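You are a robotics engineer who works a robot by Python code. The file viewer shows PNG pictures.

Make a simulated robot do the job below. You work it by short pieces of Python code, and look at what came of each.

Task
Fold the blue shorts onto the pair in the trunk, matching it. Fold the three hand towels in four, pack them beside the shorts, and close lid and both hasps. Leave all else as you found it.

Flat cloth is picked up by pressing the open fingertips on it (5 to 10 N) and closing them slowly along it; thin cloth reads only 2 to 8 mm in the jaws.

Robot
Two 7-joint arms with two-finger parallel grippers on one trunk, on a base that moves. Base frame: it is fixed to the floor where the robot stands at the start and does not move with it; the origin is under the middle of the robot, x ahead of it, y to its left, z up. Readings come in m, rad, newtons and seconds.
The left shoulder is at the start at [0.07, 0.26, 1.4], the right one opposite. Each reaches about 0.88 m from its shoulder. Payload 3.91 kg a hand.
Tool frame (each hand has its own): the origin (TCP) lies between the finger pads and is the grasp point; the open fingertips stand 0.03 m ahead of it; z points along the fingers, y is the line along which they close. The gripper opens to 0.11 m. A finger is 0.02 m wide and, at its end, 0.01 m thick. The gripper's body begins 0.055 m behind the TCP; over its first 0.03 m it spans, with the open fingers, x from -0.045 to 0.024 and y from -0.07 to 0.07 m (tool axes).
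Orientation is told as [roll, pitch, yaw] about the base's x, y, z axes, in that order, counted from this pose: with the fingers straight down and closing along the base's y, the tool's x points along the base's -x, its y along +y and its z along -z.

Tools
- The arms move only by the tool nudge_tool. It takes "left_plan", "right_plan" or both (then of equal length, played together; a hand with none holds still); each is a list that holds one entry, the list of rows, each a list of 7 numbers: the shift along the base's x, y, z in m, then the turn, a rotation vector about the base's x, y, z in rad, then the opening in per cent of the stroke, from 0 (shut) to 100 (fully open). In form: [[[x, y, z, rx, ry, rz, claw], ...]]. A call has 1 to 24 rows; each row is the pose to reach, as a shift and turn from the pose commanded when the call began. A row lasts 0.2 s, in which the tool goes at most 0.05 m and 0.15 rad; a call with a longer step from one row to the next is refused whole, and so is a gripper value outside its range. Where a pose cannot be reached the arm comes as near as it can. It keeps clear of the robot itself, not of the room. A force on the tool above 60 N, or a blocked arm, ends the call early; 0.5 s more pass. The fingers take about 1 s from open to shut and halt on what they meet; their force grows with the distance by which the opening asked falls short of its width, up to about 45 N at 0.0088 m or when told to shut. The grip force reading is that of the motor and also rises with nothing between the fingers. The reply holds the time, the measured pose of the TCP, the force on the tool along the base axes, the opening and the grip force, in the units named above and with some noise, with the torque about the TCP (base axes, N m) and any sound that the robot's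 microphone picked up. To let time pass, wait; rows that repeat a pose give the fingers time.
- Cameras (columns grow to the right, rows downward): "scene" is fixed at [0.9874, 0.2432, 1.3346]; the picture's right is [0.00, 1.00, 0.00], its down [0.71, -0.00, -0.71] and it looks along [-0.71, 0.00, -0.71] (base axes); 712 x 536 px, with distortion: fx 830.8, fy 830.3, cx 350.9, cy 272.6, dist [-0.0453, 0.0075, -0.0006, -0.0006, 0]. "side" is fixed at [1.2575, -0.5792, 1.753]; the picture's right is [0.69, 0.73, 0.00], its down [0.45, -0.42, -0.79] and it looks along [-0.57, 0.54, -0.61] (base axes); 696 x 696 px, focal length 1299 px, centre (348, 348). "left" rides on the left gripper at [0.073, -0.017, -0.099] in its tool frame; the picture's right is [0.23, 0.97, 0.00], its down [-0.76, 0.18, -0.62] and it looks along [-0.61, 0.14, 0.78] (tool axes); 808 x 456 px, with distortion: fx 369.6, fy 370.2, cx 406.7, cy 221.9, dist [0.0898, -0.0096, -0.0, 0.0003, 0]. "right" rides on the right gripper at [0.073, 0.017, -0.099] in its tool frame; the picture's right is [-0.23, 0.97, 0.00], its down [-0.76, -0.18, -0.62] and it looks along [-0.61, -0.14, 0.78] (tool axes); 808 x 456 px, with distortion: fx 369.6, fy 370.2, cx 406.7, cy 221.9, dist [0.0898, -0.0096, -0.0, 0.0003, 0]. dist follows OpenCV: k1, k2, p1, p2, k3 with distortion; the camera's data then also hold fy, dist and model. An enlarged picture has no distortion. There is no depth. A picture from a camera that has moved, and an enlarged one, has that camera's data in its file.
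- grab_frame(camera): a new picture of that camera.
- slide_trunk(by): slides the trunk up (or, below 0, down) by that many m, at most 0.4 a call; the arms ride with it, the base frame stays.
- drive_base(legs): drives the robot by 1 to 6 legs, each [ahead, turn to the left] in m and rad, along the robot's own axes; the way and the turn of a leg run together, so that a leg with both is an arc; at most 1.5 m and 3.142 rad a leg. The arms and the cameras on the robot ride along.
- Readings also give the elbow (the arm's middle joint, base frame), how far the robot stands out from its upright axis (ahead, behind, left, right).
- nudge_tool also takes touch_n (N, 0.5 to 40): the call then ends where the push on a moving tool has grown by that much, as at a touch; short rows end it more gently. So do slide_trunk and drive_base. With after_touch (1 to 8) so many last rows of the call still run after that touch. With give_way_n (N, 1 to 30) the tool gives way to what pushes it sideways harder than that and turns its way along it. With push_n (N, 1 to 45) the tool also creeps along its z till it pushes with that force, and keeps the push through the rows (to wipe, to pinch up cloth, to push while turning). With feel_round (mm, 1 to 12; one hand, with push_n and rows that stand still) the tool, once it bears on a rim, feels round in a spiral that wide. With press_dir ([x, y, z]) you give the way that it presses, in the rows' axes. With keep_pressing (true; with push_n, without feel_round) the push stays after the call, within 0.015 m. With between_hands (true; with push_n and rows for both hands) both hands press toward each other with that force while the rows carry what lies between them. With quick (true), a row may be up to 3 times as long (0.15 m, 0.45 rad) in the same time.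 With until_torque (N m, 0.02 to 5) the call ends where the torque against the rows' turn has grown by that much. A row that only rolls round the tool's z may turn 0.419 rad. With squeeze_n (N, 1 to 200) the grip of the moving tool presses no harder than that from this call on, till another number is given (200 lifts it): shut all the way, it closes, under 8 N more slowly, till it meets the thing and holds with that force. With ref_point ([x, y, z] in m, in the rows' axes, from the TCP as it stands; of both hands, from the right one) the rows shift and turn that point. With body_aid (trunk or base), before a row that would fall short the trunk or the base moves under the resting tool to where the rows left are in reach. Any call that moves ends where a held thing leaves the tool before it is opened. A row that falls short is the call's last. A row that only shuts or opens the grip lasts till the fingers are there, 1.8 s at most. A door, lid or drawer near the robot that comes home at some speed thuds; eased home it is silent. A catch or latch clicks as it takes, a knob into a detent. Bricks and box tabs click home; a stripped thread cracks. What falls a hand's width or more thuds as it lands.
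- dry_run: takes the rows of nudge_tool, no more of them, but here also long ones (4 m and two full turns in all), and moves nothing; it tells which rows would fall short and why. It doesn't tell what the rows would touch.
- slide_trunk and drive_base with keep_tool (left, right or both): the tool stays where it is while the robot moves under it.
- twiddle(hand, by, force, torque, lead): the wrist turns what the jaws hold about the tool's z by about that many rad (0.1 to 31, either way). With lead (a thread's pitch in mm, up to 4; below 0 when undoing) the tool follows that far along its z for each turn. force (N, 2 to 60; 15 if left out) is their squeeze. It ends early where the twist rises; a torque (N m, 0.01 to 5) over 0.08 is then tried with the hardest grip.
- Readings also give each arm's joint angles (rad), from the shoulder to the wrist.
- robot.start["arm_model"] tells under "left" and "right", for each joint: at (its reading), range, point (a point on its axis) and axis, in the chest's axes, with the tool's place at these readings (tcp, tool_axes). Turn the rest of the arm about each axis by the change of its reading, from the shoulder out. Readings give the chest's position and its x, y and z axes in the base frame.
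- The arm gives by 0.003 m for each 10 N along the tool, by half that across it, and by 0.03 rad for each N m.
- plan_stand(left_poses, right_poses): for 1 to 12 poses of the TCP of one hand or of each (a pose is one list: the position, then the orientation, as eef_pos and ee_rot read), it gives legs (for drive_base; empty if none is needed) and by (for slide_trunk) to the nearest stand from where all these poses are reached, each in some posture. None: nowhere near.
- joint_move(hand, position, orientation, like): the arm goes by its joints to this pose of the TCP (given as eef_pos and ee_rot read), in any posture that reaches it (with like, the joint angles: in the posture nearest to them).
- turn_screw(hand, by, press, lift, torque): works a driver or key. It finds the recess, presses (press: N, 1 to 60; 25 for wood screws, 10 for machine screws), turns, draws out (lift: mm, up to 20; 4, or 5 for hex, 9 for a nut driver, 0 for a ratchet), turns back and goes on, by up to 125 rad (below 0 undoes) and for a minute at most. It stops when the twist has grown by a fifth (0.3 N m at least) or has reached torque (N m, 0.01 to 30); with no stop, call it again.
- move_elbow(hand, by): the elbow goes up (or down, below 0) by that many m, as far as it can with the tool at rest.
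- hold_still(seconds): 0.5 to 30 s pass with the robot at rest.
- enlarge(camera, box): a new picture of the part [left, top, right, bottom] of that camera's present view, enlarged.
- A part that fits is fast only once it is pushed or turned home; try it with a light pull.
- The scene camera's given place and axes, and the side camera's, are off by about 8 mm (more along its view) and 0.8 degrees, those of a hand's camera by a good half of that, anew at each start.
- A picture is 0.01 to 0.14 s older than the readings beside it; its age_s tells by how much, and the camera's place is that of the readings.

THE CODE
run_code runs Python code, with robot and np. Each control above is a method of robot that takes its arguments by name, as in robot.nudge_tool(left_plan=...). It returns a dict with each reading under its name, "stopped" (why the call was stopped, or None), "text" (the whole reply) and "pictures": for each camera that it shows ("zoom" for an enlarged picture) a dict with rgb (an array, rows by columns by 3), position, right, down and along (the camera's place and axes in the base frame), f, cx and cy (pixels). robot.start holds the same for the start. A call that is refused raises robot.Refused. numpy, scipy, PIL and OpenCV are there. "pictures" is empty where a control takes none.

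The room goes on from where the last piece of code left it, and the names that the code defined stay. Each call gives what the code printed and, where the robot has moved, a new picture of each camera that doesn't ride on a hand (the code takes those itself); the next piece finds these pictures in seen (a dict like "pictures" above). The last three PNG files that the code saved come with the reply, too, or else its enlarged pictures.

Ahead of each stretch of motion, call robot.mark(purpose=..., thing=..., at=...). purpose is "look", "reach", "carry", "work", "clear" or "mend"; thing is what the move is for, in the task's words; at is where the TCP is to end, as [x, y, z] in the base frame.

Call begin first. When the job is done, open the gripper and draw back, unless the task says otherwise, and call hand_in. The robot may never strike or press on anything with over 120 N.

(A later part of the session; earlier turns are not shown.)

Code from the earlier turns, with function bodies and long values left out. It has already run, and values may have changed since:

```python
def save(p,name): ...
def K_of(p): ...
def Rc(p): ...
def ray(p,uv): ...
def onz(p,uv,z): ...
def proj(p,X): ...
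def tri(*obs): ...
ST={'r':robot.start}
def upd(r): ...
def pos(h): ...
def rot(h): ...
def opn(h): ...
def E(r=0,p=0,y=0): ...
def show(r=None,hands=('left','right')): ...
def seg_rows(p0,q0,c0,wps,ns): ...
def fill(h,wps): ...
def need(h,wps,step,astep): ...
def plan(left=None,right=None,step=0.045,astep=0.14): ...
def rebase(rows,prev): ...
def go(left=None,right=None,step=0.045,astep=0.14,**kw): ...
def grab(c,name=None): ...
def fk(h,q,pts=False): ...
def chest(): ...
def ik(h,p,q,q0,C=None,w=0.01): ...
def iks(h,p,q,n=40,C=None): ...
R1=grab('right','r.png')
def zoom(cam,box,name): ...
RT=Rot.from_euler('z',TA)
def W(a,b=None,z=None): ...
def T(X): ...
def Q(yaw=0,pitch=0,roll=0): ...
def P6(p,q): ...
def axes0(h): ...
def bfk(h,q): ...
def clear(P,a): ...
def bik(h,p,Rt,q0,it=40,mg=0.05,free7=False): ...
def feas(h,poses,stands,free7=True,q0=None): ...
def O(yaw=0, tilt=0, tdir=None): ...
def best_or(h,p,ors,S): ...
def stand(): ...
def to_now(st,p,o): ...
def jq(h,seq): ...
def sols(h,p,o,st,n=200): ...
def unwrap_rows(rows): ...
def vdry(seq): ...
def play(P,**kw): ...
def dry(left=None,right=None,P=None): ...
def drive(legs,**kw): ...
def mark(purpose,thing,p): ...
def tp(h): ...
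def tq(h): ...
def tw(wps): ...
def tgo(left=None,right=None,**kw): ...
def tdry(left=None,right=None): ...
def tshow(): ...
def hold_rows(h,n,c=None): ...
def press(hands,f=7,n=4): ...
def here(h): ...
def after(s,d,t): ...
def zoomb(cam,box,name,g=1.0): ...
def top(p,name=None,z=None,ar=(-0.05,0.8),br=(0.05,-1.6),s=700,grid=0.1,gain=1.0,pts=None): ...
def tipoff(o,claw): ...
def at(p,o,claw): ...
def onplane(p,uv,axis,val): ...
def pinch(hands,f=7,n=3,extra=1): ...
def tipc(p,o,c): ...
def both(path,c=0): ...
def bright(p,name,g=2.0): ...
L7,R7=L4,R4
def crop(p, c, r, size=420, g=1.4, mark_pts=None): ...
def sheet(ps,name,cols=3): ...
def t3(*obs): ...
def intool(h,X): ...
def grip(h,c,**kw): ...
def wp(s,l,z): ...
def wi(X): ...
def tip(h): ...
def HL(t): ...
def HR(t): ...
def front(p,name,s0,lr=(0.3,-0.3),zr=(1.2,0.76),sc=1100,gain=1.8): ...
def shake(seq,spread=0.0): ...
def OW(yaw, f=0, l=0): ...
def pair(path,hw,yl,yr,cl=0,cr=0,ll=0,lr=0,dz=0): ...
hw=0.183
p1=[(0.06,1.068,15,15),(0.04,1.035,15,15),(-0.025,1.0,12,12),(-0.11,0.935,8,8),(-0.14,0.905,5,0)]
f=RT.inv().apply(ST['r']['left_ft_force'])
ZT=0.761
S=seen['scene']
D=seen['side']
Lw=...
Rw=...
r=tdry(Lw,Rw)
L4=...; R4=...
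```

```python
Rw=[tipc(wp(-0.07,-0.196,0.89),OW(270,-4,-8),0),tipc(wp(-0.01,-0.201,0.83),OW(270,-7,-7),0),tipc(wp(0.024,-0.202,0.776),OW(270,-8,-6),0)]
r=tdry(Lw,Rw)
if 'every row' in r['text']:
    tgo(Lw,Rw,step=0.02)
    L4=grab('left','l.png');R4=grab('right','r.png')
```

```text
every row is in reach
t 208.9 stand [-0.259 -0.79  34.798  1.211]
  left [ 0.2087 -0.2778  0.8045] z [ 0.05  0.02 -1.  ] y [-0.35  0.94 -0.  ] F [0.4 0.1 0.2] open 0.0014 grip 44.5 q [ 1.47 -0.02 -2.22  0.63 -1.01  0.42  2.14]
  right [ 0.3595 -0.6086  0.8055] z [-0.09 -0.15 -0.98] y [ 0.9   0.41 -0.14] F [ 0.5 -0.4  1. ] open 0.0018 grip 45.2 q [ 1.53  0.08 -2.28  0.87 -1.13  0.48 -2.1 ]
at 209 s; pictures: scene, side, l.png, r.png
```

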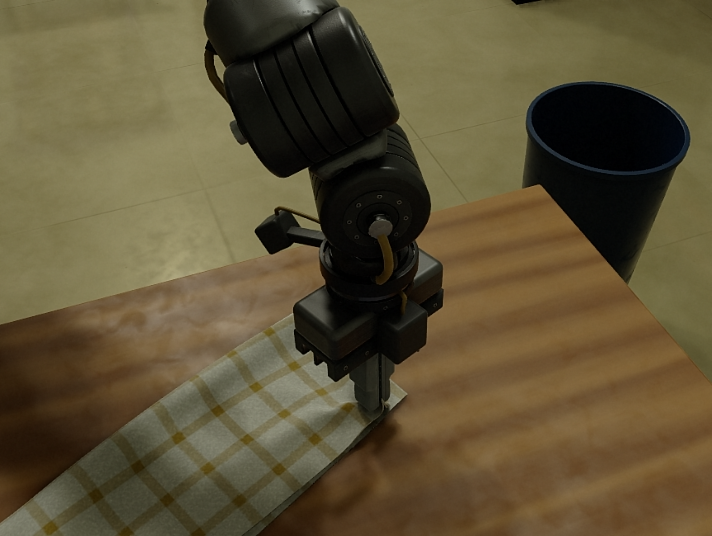

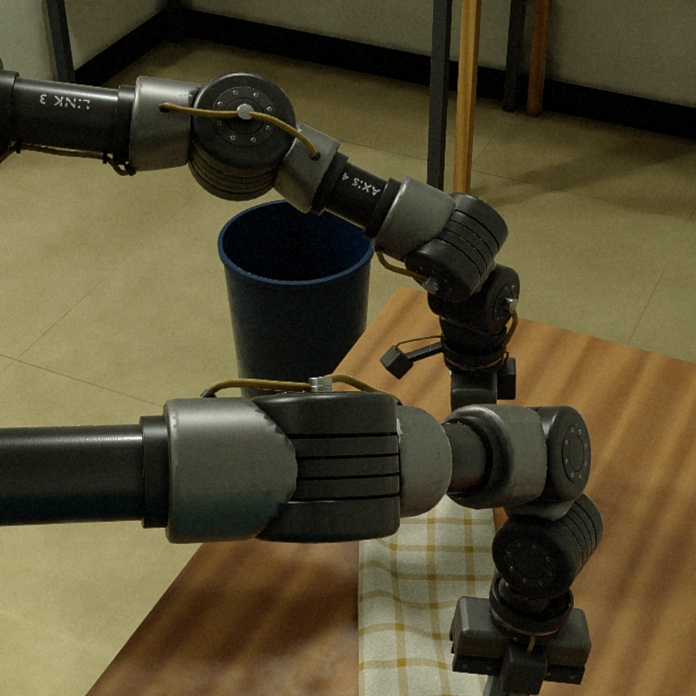

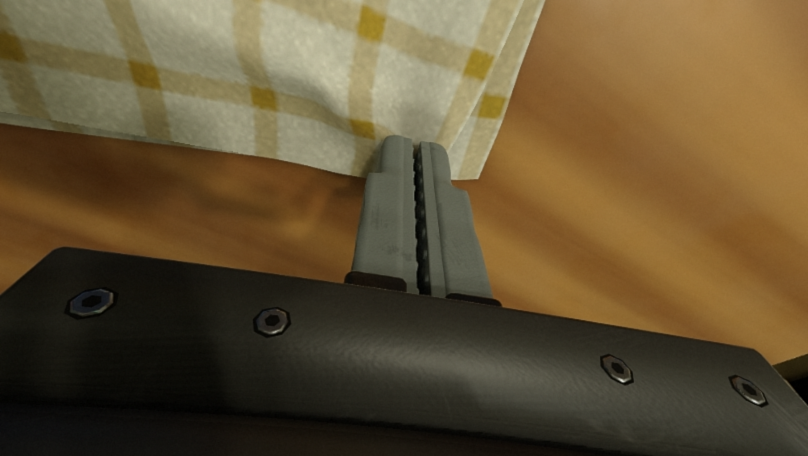

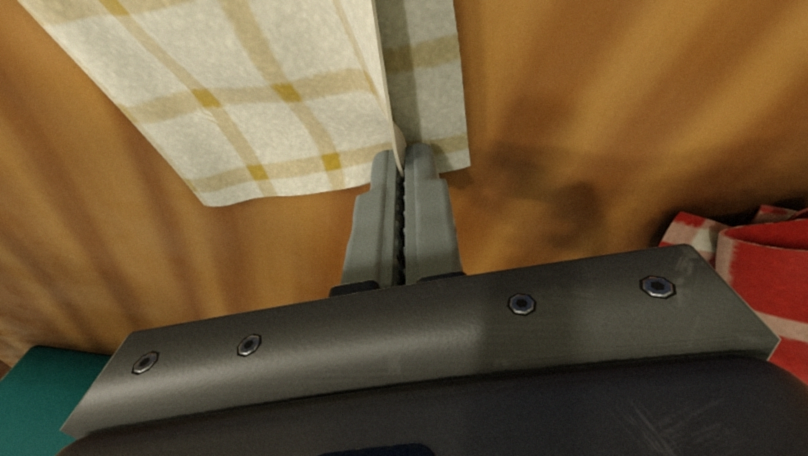

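```python
Lw=[tipc(wp(0.034,0.165,0.768),OW(-4,3,0),8),tipc(wp(0.034,0.168,0.768),OW(-4,3,0),22),tipc(wp(0.034,0.172,0.772),OW(-4,3,0),26),tipc(wp(0.02,0.19,0.85),OW(-10,8,0),30)]
Rw=[tipc(wp(0.025,-0.202,0.772),OW(270,-7,-5),8),tipc(wp(0.030,-0.202,0.770),OW(270,-3,-3),14),tipc(wp(0.066,-0.202,0.771),OW(270,10,0),14),tipc(wp(0.05,-0.19,0.86),OW(262,14,4),25)]
r=tdry(Lw,Rw)
if 'every row' in r['text']:
    mark('clear','cream hand towel',Rw[-1][0]);tgo(Lw,Rw,step=0.02)
    L4=grab('left','l.png');R4=grab('right','r.png')
```

```text
every row is in reach
t 211.1 stand [-0.259 -0.79  34.798  1.211]
  left [ 0.184  -0.2621  0.8798] z [ 0.12  0.07 -0.99] y [-0.27  0.96  0.03] F [0.  0.  0.3] open 0.0324 grip 0.0 q [ 1.65  0.21 -2.1   1.11 -1.05  0.18  2.19]
  right [ 0.3702 -0.5957  0.8884] z [ 0.19  0.16 -0.97] y [0.93 0.28 0.23] F [ 0.7 -0.3  0. ] open 0.027 grip 0.1 q [ 1.68  0.39 -2.03  1.48 -1.03 -0.08 -1.74]
at 211 s; pictures: scene, side, l.png, r.png
```

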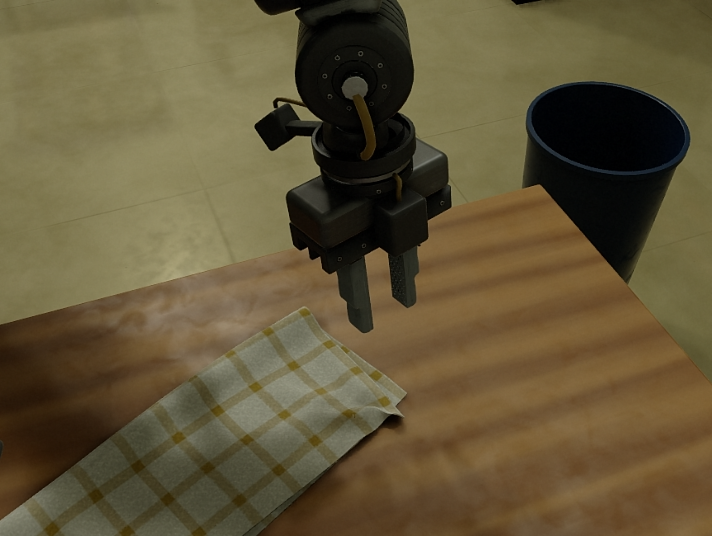

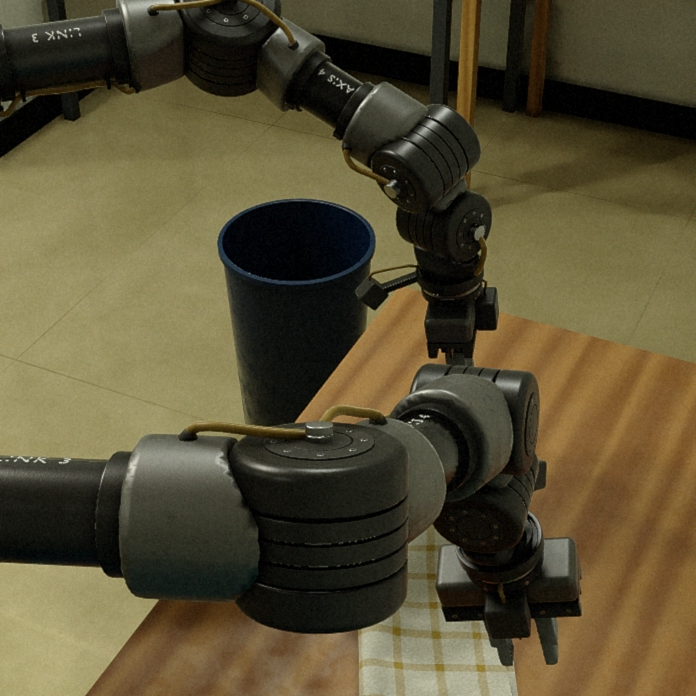

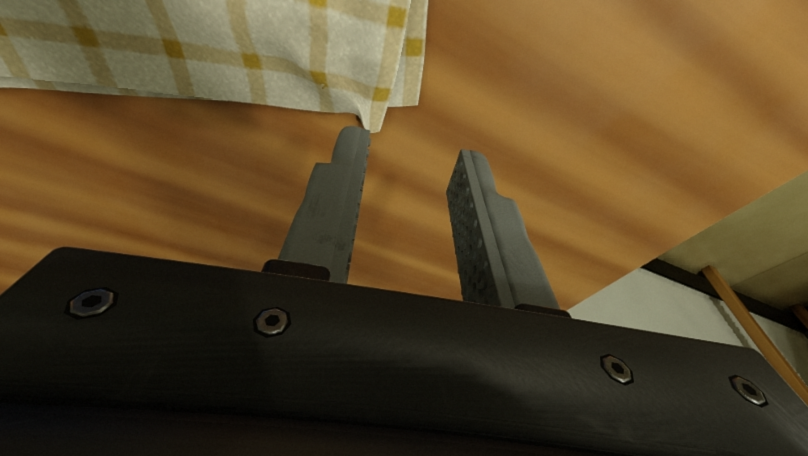

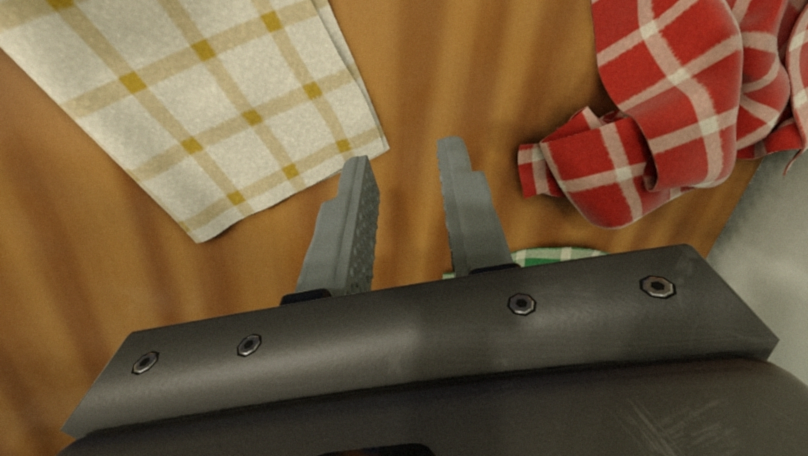

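```python
S=seen['scene'];D=seen['side']
print('left end',wi(T(onz(S,[(306,306),(407,395)],0.763))),wi(T(onz(L4,[(418,105)],0.762))))
print('right end',wi(T(onz(R4,[(196,242),(388,148)],0.763))))
print('fold edge',wi(T(onz(S,[(0,520),(190,380)],0.766))),'open edge',wi(T(onz(S,[(250,535),(330,467)],0.763))))
print('hasp staples',T(tri((R1,(345,137)),(L7,(645,232)))[0]))
```

```text
left end [[-0.0908  0.1974  0.763 ]
 [ 0.0453  0.1851  0.763 ]] [[0.0411 0.1972 0.762 ]]
right end [[-0.0909 -0.2194  0.763 ]
 [ 0.0486 -0.2154  0.763 ]]
fold edge [[-0.097  -0.1169  0.766 ]
 [-0.0983  0.0662  0.766 ]] open edge [[0.0459 0.0073 0.763 ]
 [0.0477 0.0899 0.763 ]]
hasp staples [ 0.0376 -1.0546  0.8483]
at 211 s; pictures: none, as the robot has not moved
```

```python
def rp(f,l,z):
    s=stand();a=np.radians(s[2]);return np.array([s[0]+f*np.cos(a)-l*np.sin(a),s[1]+f*np.sin(a)+l*np.cos(a),z])
oM=OW(180,15,0)
Rw=[at(wp(-0.0,-0.08,0.84),OW(205,15,0),40),at(wp(-0.023,-0.012,0.80),oM,40),at(wp(-0.023,-0.012,0.766),oM,40)]
Lw=[(rp(0.58,0.27,0.95),O(-50,8,35),40),(rp(0.5,0.32,1.0),O(-100,10,35),50),(rp(0.48,0.33,1.01),O(-110,10,35),50)]
r=tdry(Lw,Rw)
if 'every row' in r['text']:
    mark('reach','cream hand towel',Rw[-1][0]);tgo(Lw,Rw,step=0.035)
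    r=press(['right'],7,3)
    mark('work','cream hand towel',Rw[-1][0])
    r=pinch(['right'],7,n=1,extra=3)
    R4=grab('right','r.png')
```

```text
every row is in reach
t 215.3 stand [-0.259 -0.789 34.798  1.21 ]
  left [-0.0528 -0.2442  1.0096] z [ 0.14  0.1  -0.99] y [ 0.93 -0.35  0.1 ] F [ 0.6 -0.1  0. ] open 0.0533 grip 0.1 q [ 2.16  0.8  -2.22  2.13 -1.13  0.06  0.29]
  right [ 0.236  -0.4596  0.7975] z [ 0.24  0.1  -0.97] y [ 0.42 -0.91  0.  ] F [ 0.8 -0.2  0. ] open 0.045 grip 0.1 q [ 1.37 -0.08 -1.81  1.06 -1.22 -0.32 -0.26]
clock: 216.6

t 216.6 stand [-0.26  -0.79  34.798  1.21 ]
  left [-0.0534 -0.2444  1.0097] z [ 0.14  0.1  -0.99] y [ 0.93 -0.35  0.1 ] F [ 0.3  0.3 -0.2] open 0.0533 grip 0.0 q [ 2.16  0.8  -2.22  2.13 -1.13  0.06  0.3 ]
  right [ 0.2358 -0.4599  0.7934] z [ 0.24  0.11 -0.97] y [ 0.42 -0.91  0.  ] F [ 1.4 -0.   6.4] open 0.0421 grip 0.9 q [ 1.36 -0.08 -1.82  1.06 -1.2  -0.33 -0.26]
t 218.6 stand [-0.26  -0.79  34.806  1.21 ]
  left [-0.0536 -0.2445  1.0098] z [ 0.14  0.1  -0.99] y [ 0.93 -0.35  0.1 ] F [0.2 0.2 0.1] open 0.0533 grip 0.1 q [ 2.16  0.8  -2.22  2.13 -1.13  0.06  0.3 ]
  right [ 0.235  -0.4593  0.7934] z [ 0.24  0.11 -0.97] y [ 0.42 -0.91  0.  ] F [0.4 0.5 6.9] open 0.0025 grip 45.0 q [ 1.36 -0.08 -1.82  1.06 -1.2  -0.33 -0.26]
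at 219 s; pictures: scene, side, r.png
```

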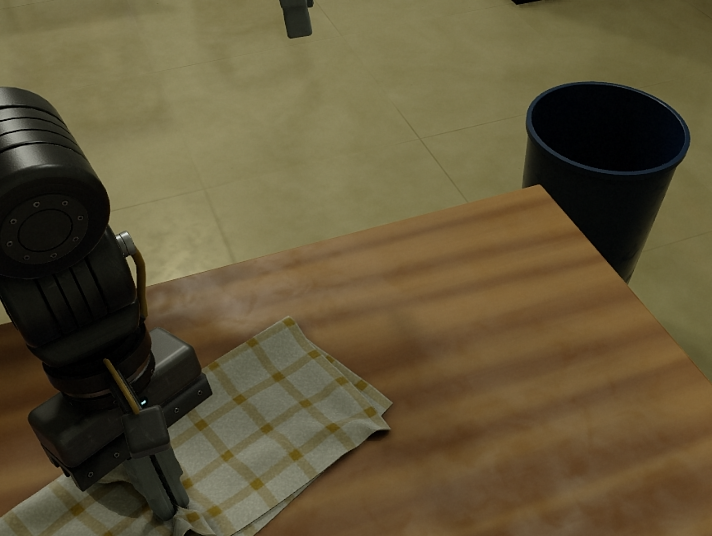

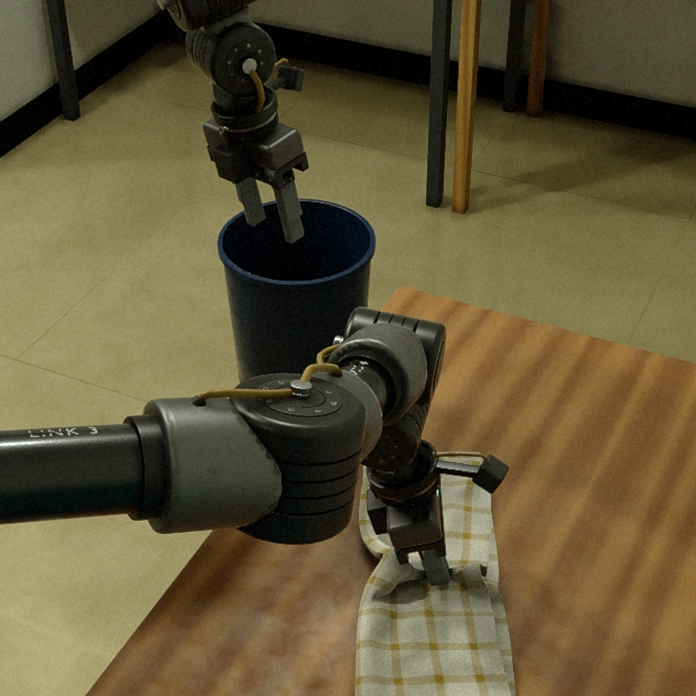

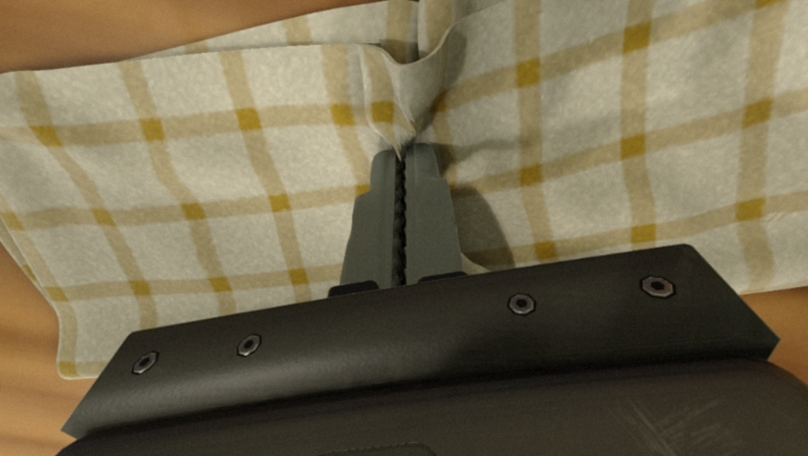

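```python
p=tp('right')
mark('carry','cream hand towel',(0.24,-0.5,1.12))
tgo(None,[(p+[0,0,0.03],None,0),(p+[0,0,0.13],OW(180,8,0),0)],step=0.025)
D=grab('side','z1.png');R4=grab('right','r.png')
```

```text
t 220.4 stand [-0.259 -0.789 34.802  1.212]
  left [-0.0527 -0.2442  1.0096] z [ 0.14  0.1  -0.99] y [ 0.93 -0.34  0.09] F [0.1 0.5 0.2] open 0.0533 grip 0.1 q [ 2.15  0.8  -2.22  2.13 -1.13  0.06  0.3 ]
  right [ 0.2359 -0.4603  0.92  ] z [ 0.13  0.06 -0.99] y [ 0.42 -0.91  0.  ] F [ 0.7 -0.3 -0.2] open 0.0025 grip 44.9 q [ 1.71 -0.08 -1.98  1.21 -1.21  0.14 -0.08]
at 220 s; pictures: scene, side, z1.png, r.png
```

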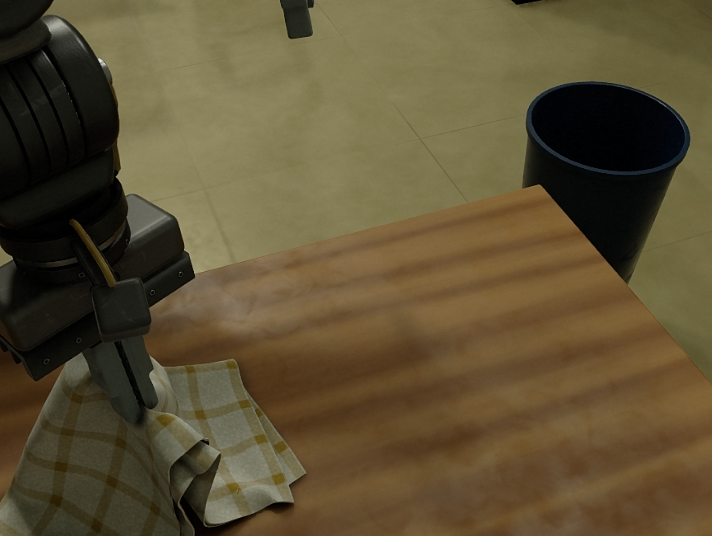

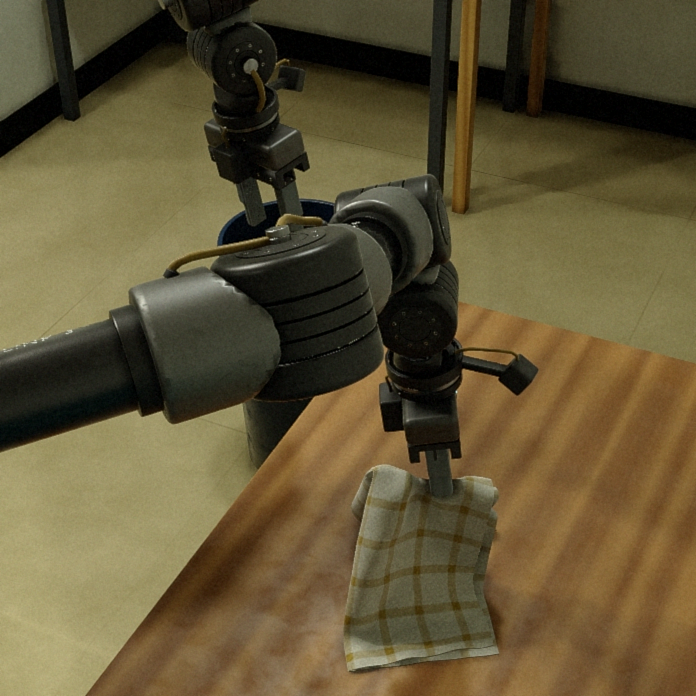

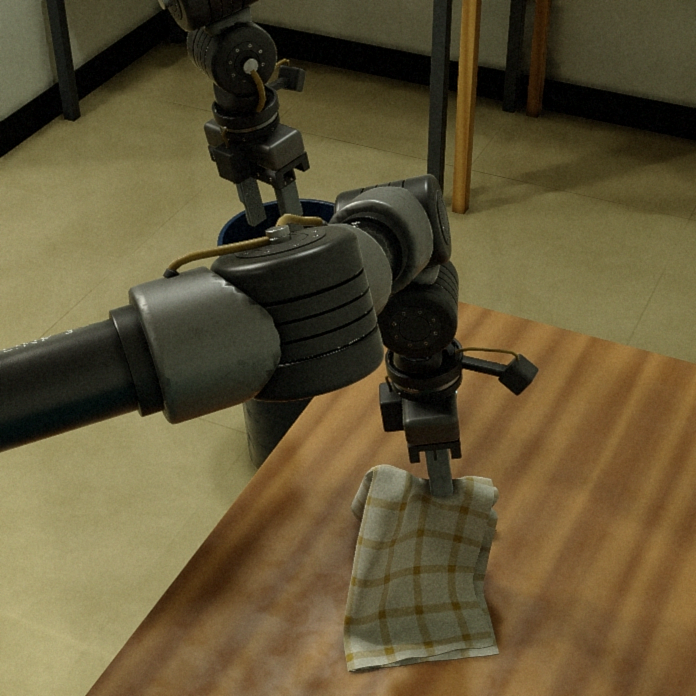

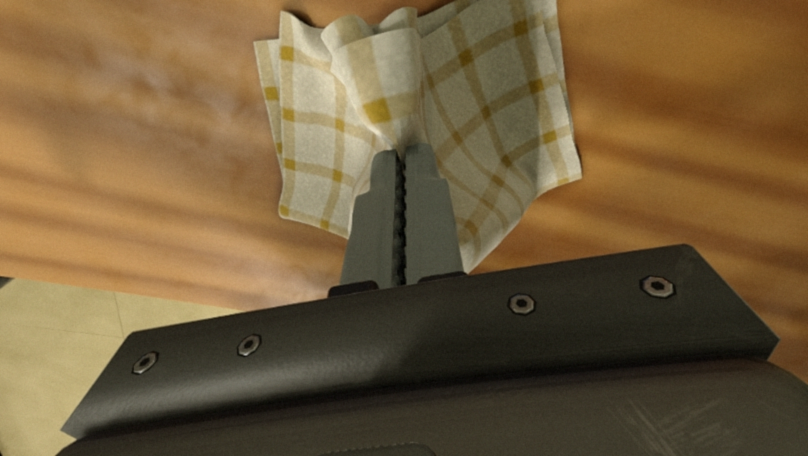

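```python
r=upd(robot.slide_trunk(by=0.11));print(r['stopped'])
Rw=[((0.225,-0.52,1.11),O(190,3,20),0)]
tgo(None,Rw,step=0.03)
R4=grab('right','r.png')
```

```text
None
t 223.8 stand [-0.259 -0.79  34.802  1.32 ]
  left [-0.0532 -0.2444  1.1198] z [ 0.14  0.1  -0.99] y [ 0.93 -0.35  0.1 ] F [-0.   0.4  0.1] open 0.0533 grip 0.0 q [ 2.16  0.8  -2.22  2.13 -1.13  0.06  0.3 ]
  right [ 0.225  -0.5203  1.1108] z [ 0.05  0.02 -1.  ] y [ 0.17 -0.98 -0.01] F [ 0.6 -0.4  0. ] open 0.0025 grip 45.0 q [ 1.92  0.07 -1.97  1.52 -1.22  0.31  0.31]
at 224 s; pictures: scene, side, r.png
```

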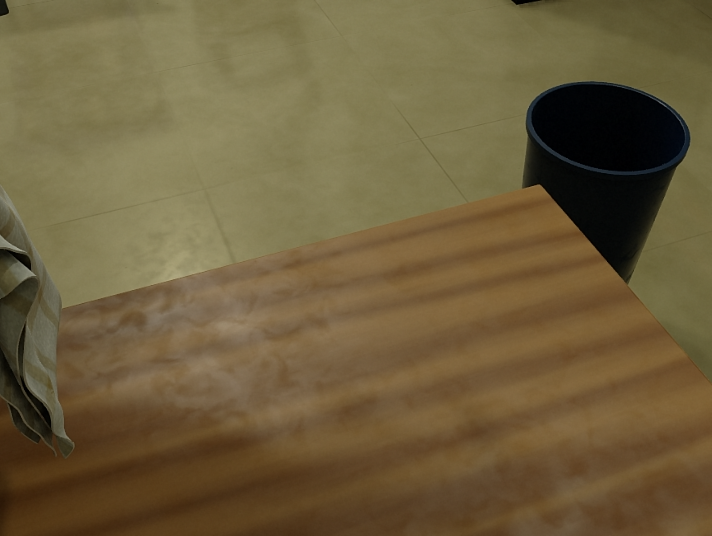

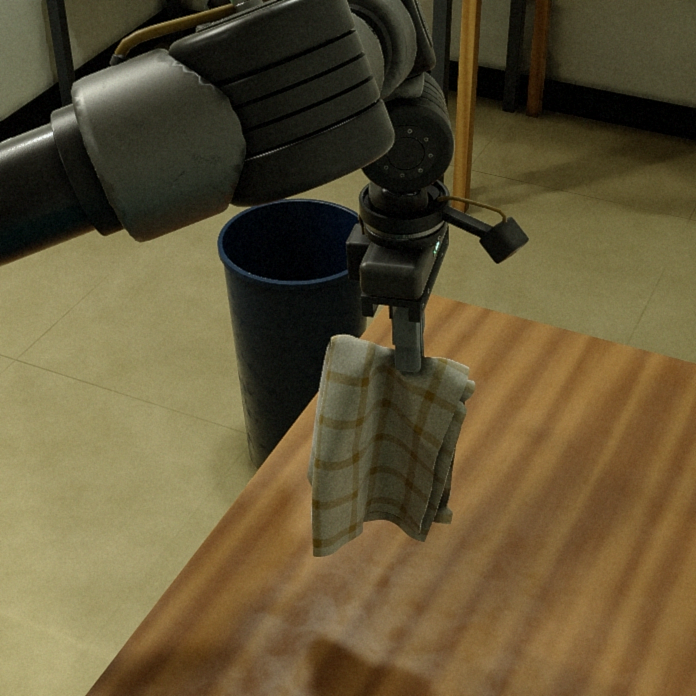

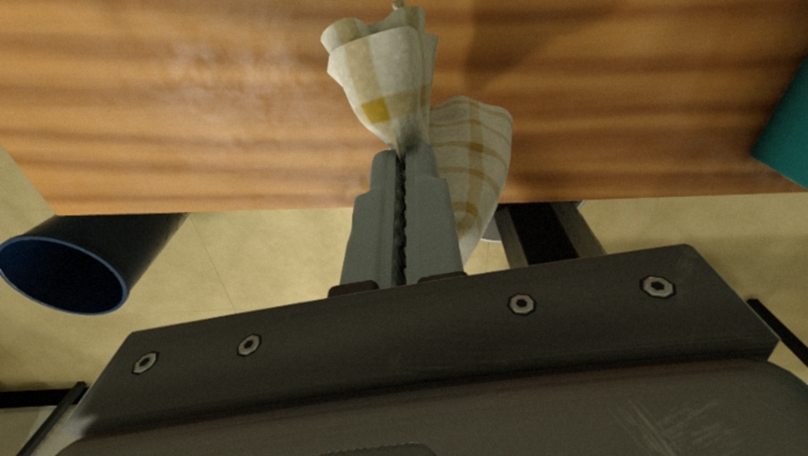

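```python
mark('carry','cream hand towel',(0.105,-1.372,0.825))
tgo(None,[((0.215,-0.545,1.14),O(235,3,20),0)],step=0.03)
drive([(0,-58)]);tshow()
bT=-1.372
def TR(a,z,t,c=0,b=None): return tipc((a,bT if b is None else b,z),O(270,t,0),c)
Rw=[tipc((0.24,-1.25,1.10),O(235,10,0),0),TR(0.30,1.03,20),TR(0.335,0.975,25)]
R2w=[TR(0.32,0.945,25),TR(0.26,0.915,22),TR(0.19,0.865,14),TR(0.13,0.815,4),TR(0.108,0.797,0)]
r=tdry(None,Rw+R2w)
L4=grab('left','l.png')
```

```text
t 225.8 stand [-0.259 -0.789 34.802  1.32 ]
  left [-0.0531 -0.2438  1.1195] z [ 0.14  0.1  -0.99] y [ 0.93 -0.35  0.1 ] F [0.4 0.  0.1] open 0.0533 grip 0.0 q [ 2.16  0.8  -2.22  2.13 -1.13  0.06  0.3 ]
  right [ 0.2149 -0.5444  1.1399] z [ 0.05  0.01 -1.  ] y [ 0.82 -0.58  0.03] F [ 0.7 -0.1 -1.1] open 0.0022 grip 45.1 q [ 2.03  0.11 -2.01  1.66 -1.16  0.37 -0.38]
drive None [ -0.2591  -0.7902 -23.2401   1.3204]
t 229.3 stand [ -0.259  -0.79  -23.24    1.32 ]
  left [ 0.313  -0.6767  1.1197] z [ 0.16 -0.06 -0.99] y [ 0.2  -0.98  0.09] F [ 0.1 -0.5 -0.1] open 0.0533 grip 0.1 q [ 2.16  0.8  -2.22  2.13 -1.14  0.06  0.29]
  right [ 0.1996 -1.0628  1.1401] z [ 0.04 -0.03 -1.  ] y [-0.06 -1.    0.03] F [ 0.1 -0.8 -0.3] open 0.0022 grip 45.7 q [ 2.03  0.11 -2.01  1.67 -1.16  0.37 -0.38]
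every row is in reach
at 230 s; pictures: scene, side, l.png
```

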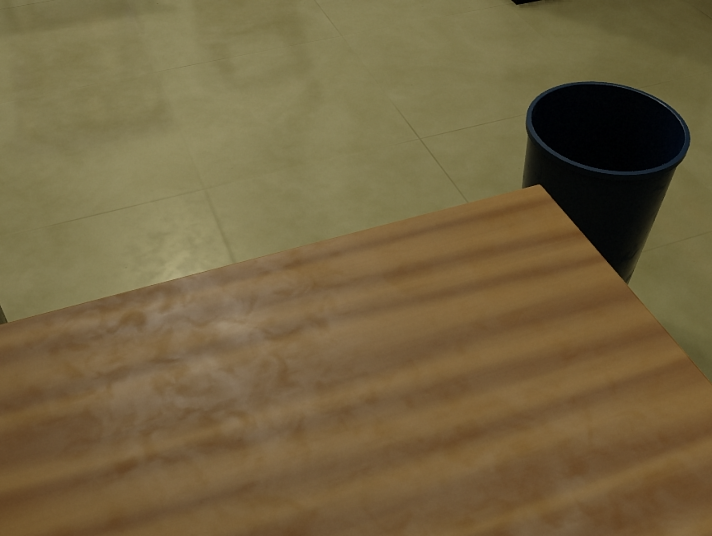

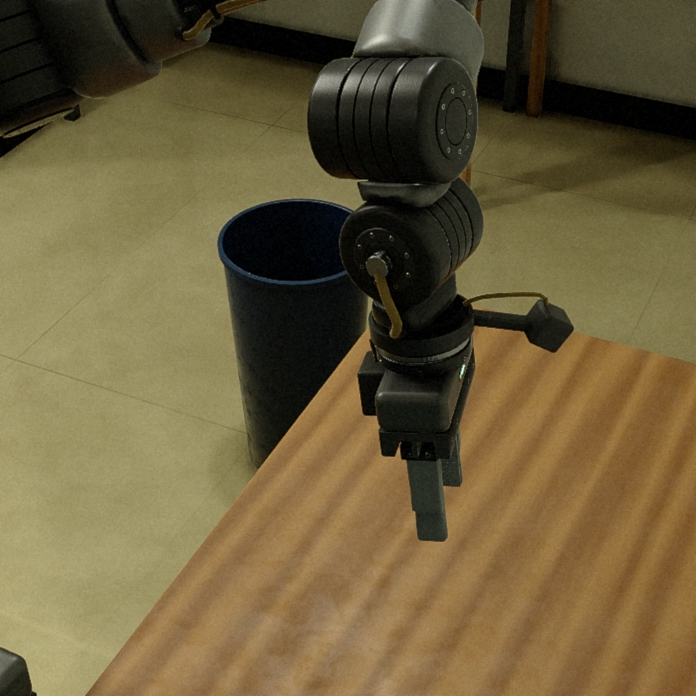

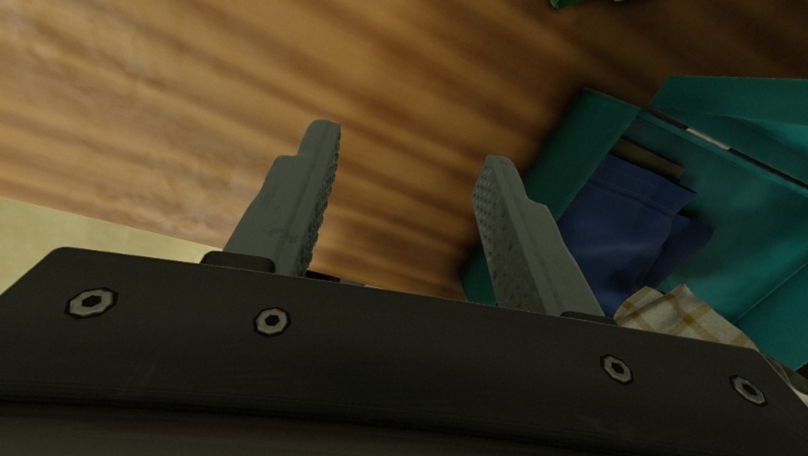

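```python
tgo(None,Rw[:2]+[TR(0.32,0.99,23)],step=0.035)
R4=grab('right','r.png')
```

```text
t 235.6 stand [ -0.259  -0.79  -23.234   1.321]
  left [ 0.3128 -0.6763  1.1197] z [ 0.16 -0.06 -0.99] y [ 0.2  -0.98  0.09] F [ 0.2  0.  -0.2] open 0.0533 grip 0.1 q [ 2.15  0.8  -2.22  2.13 -1.13  0.06  0.29]
  right [ 0.3079 -1.3716  1.0179] z [ 0.39 -0.   -0.92] y [0.92 0.   0.39] F [ 0.  -0.8 -0.3] open 0.0022 grip 44.9 q [ 1.69  0.4  -2.3   0.94 -0.64  0.35 -2.75]
at 236 s; pictures: scene, side, r.png
```

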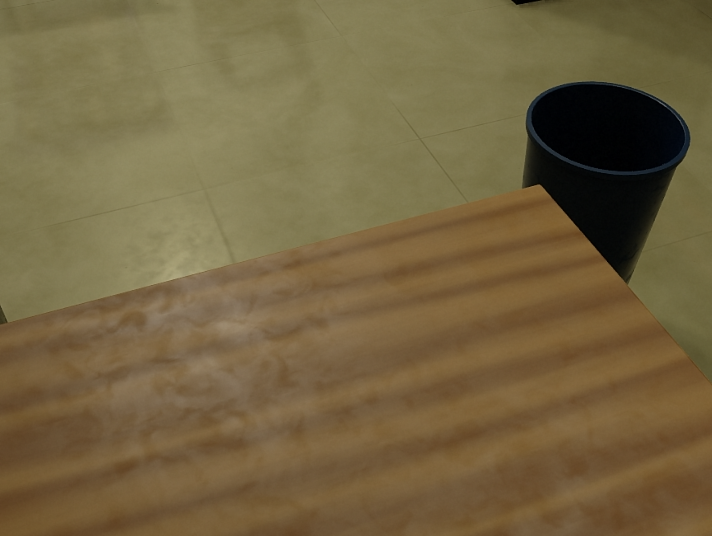

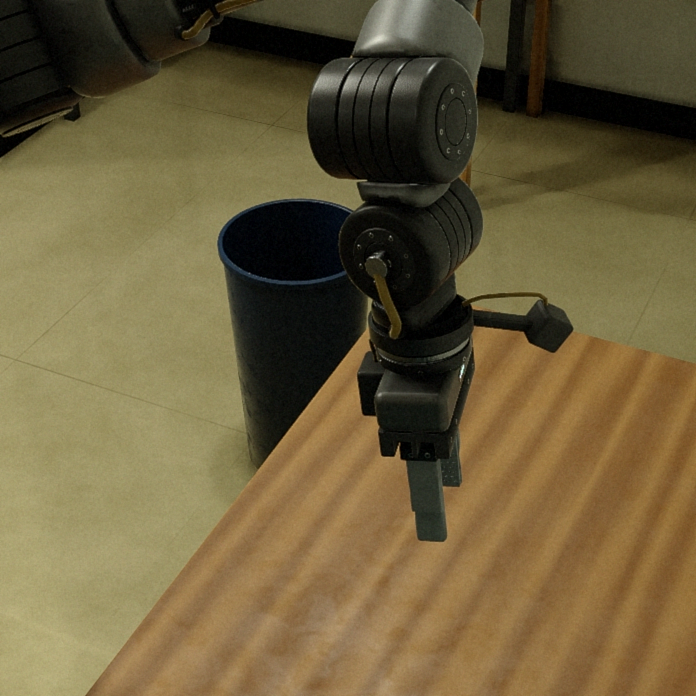

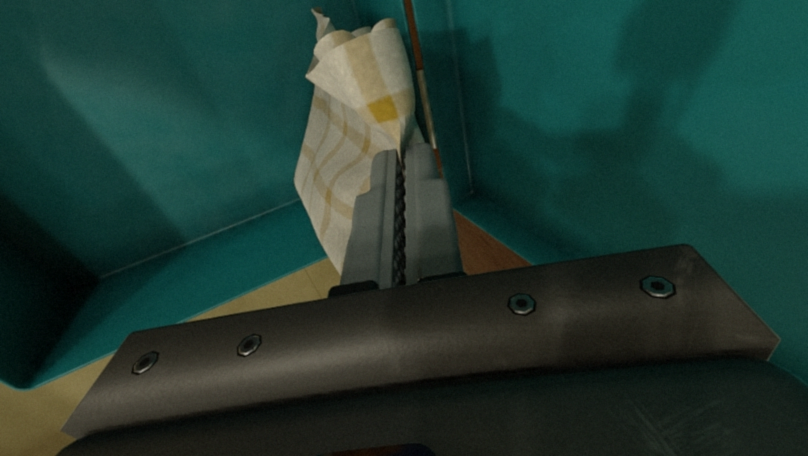

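```python
print('right wall',T(onz(R4,[(100,277),(300,200)],0.765)),T(onz(R4,[(18,389),(325,258)],0.87)))
tgo(None,[TR(0.34,0.965,25),TR(0.315,0.94,25),TR(0.26,0.915,22),TR(0.19,0.865,14)],step=0.02,astep=0.08)
R4=grab('right','z1.png')
tgo(None,[TR(0.13,0.815,4),TR(0.108,0.797,0)],step=0.02,astep=0.08)
R4=grab('right','r.png')
```

```text
right wall [[ 0.0795 -1.4871  0.765 ]
 [ 0.2632 -1.4904  0.765 ]] [[ 0.0587 -1.4847  0.87  ]
 [ 0.2669 -1.4906  0.87  ]]
t 239.7 stand [ -0.259  -0.79  -23.234   1.321]
  left [ 0.313  -0.6763  1.1196] z [ 0.16 -0.06 -0.99] y [ 0.2  -0.98  0.09] F [ 0.6 -0.2  0. ] open 0.0533 grip 0.0 q [ 2.15  0.8  -2.22  2.13 -1.13  0.06  0.29]
  right [ 0.1825 -1.3722  0.8935] z [ 0.24  0.   -0.97] y [0.97 0.   0.24] F [ 0.3 -0.6 -0.1] open 0.0022 grip 44.9 q [ 1.57  0.57 -2.34  1.23 -0.59  0.14 -2.76]
t 241.8 stand [ -0.259  -0.79  -23.234   1.32 ]
  left [ 0.3129 -0.6763  1.1197] z [ 0.16 -0.06 -0.99] y [ 0.2  -0.98  0.09] F [ 0.6 -0.4  0.1] open 0.0533 grip 0.0 q [ 2.16  0.8  -2.22  2.13 -1.14  0.06  0.29]
  right [ 0.1081 -1.3721  0.8271] z [ 0.  0. -1.] y [ 1. -0.  0.] F [ 0.1 -0.6  0.1] open 0.0022 grip 45.2 q [ 1.45  0.55 -2.37  1.16 -0.72  0.2  -2.79]
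at 242 s; pictures: scene, side, z1.png, r.png
```

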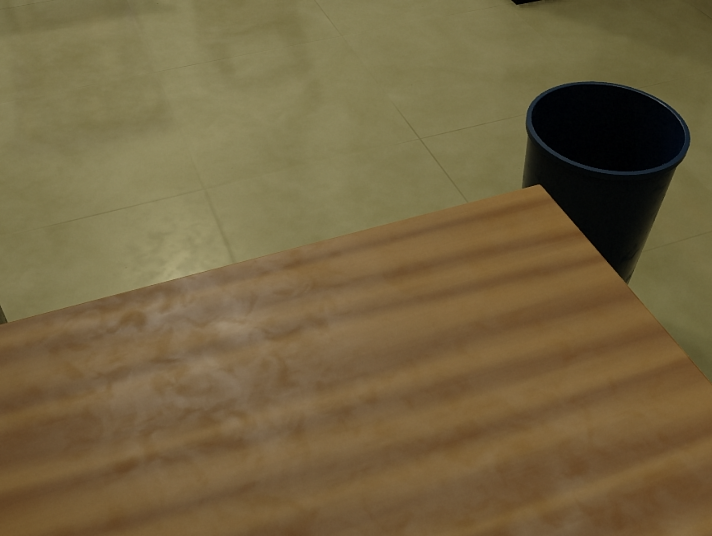

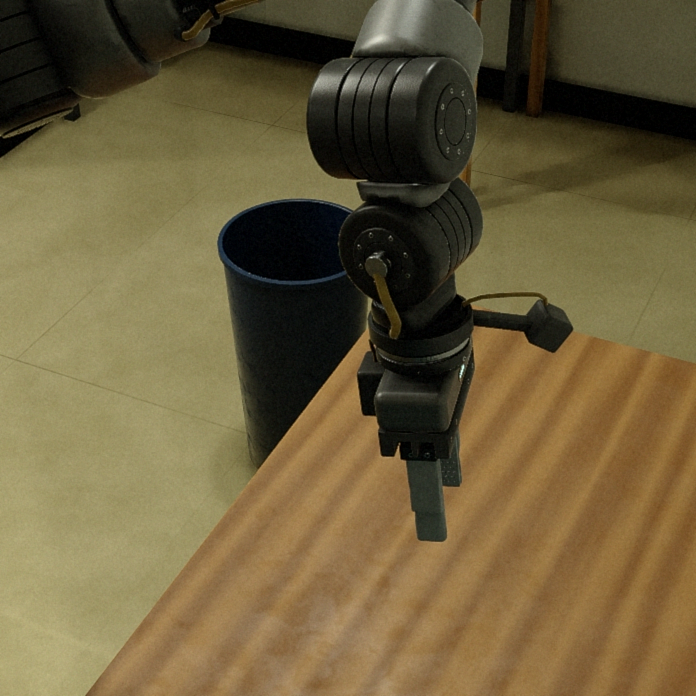

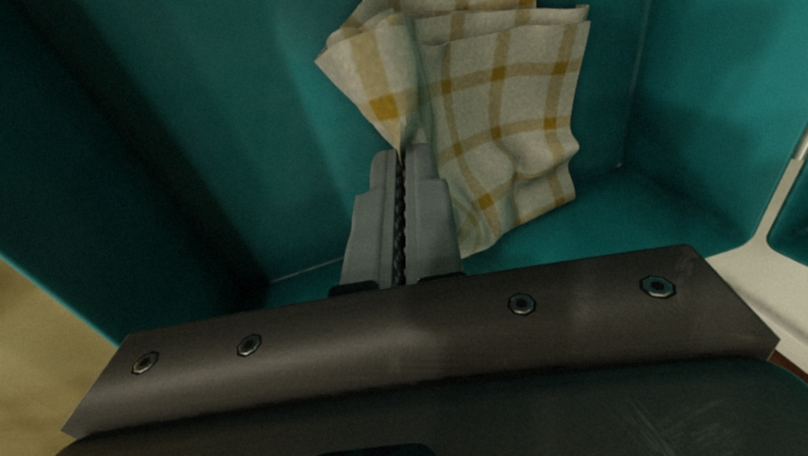

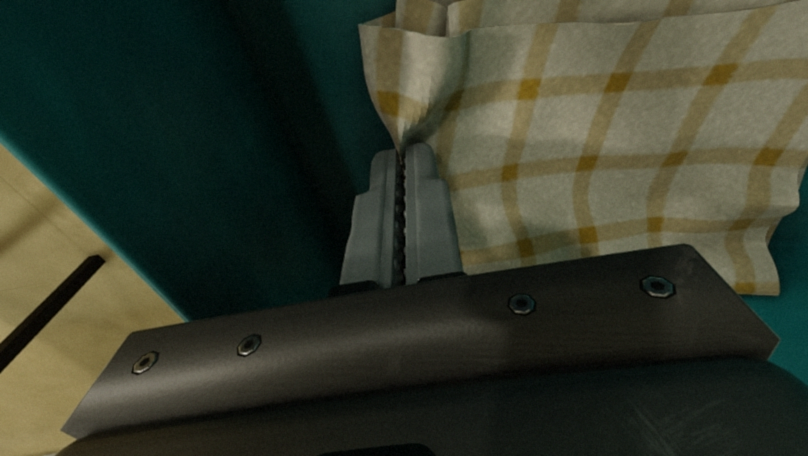

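```python
mark('clear','cream hand towel',(0.18,-1.33,0.98))
tgo(None,[TR(0.104,0.793,0,0),TR(0.10,0.793,0,18),TR(0.093,0.797,0,18),TR(0.095,0.86,0,25),((0.17,-1.35,0.97),O(215,22,0),70)],step=0.035)
R4=grab('right','r.png')
_=top(R4,'t1.png',z=0.77,ar=(0.03,0.42),br=(-1.15,-1.55),s=1700,gain=2,grid=0.05)
```

```text
t 244.8 stand [ -0.259  -0.79  -23.234   1.32 ]
  left [ 0.313  -0.6761  1.1196] z [ 0.16 -0.06 -0.99] y [ 0.2  -0.98  0.09] F [0.5 0.2 0. ] open 0.0533 grip 0.0 q [ 2.16  0.8  -2.22  2.13 -1.14  0.06  0.29]
  right [ 0.1701 -1.3494  0.9703] z [ 0.37 -0.01 -0.93] y [ 0.53 -0.82  0.22] F [-0.1 -0.8  0.1] open 0.077 grip 0.1 q [ 1.6   0.8  -2.02  1.57 -0.78 -0.12 -1.83]
at 245 s; pictures: scene, side, r.png, t1.png
```

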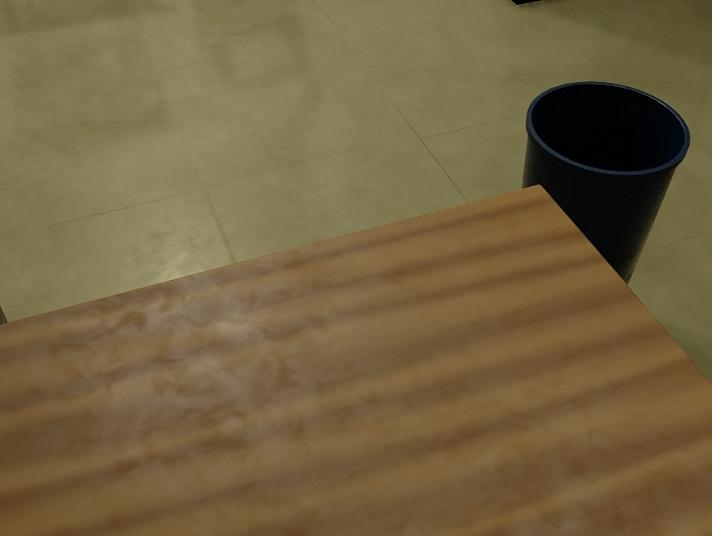

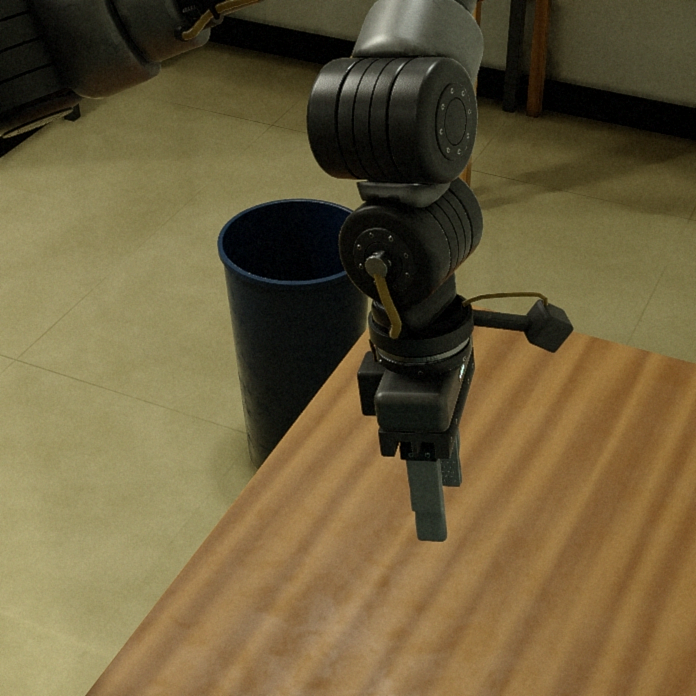

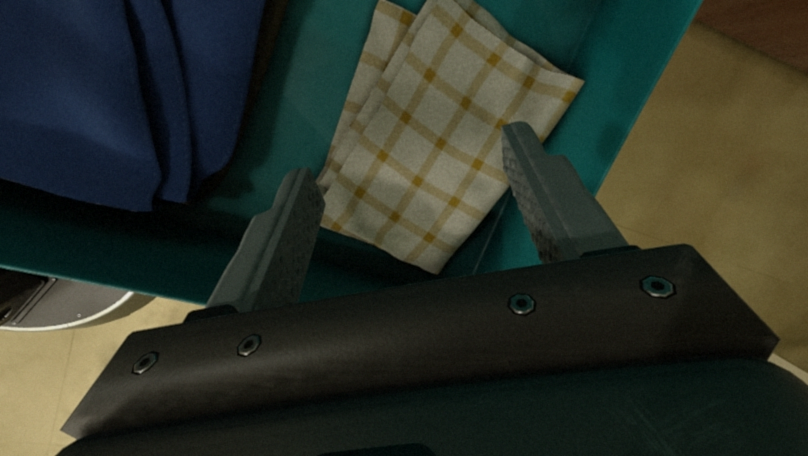

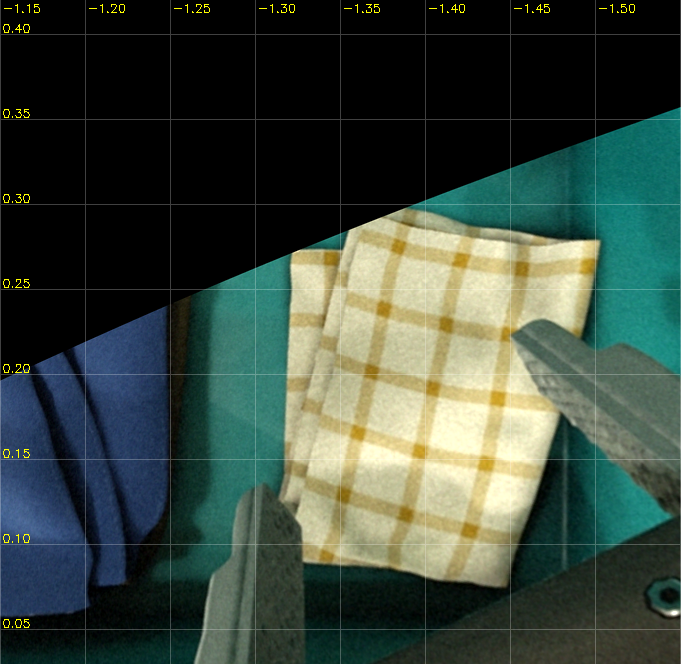

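```python
oS=O(172,18,-8)
Rw=[at((0.265,-1.365,0.85),oS,80)]
r=tdry(None,Rw+[at((0.275,-1.365,0.766),oS,80)])
if 'every row' in r['text']:
    mark('mend','cream hand towel',Rw[-1][0]);tgo(None,Rw,step=0.035)
    R8=R4;R4=grab('right','r.png')
    _=top(R4,'t1.png',z=0.767,ar=(0.15,0.38),br=(-1.25,-1.53),s=2800,gain=2,grid=0.02)
```

```text
every row is in reach
t 246.7 stand [ -0.26  -0.79 -23.24   1.32]
  left [ 0.3125 -0.6765  1.1199] z [ 0.16 -0.06 -0.99] y [ 0.2  -0.98  0.09] F [ 0.5  0.  -0.3] open 0.0533 grip 0.1 q [ 2.16  0.8  -2.22  2.13 -1.14  0.06  0.29]
  right [ 0.2646 -1.3657  0.881 ] z [ 0.31 -0.04 -0.95] y [-0.14 -0.99 -0.  ] F [ 0.1 -1.   0.1] open 0.0868 grip 0.1 q [ 1.34  0.41 -1.9   0.77 -0.82  0.09 -1.38]
at 247 s; pictures: scene, side, r.png, t1.png
```

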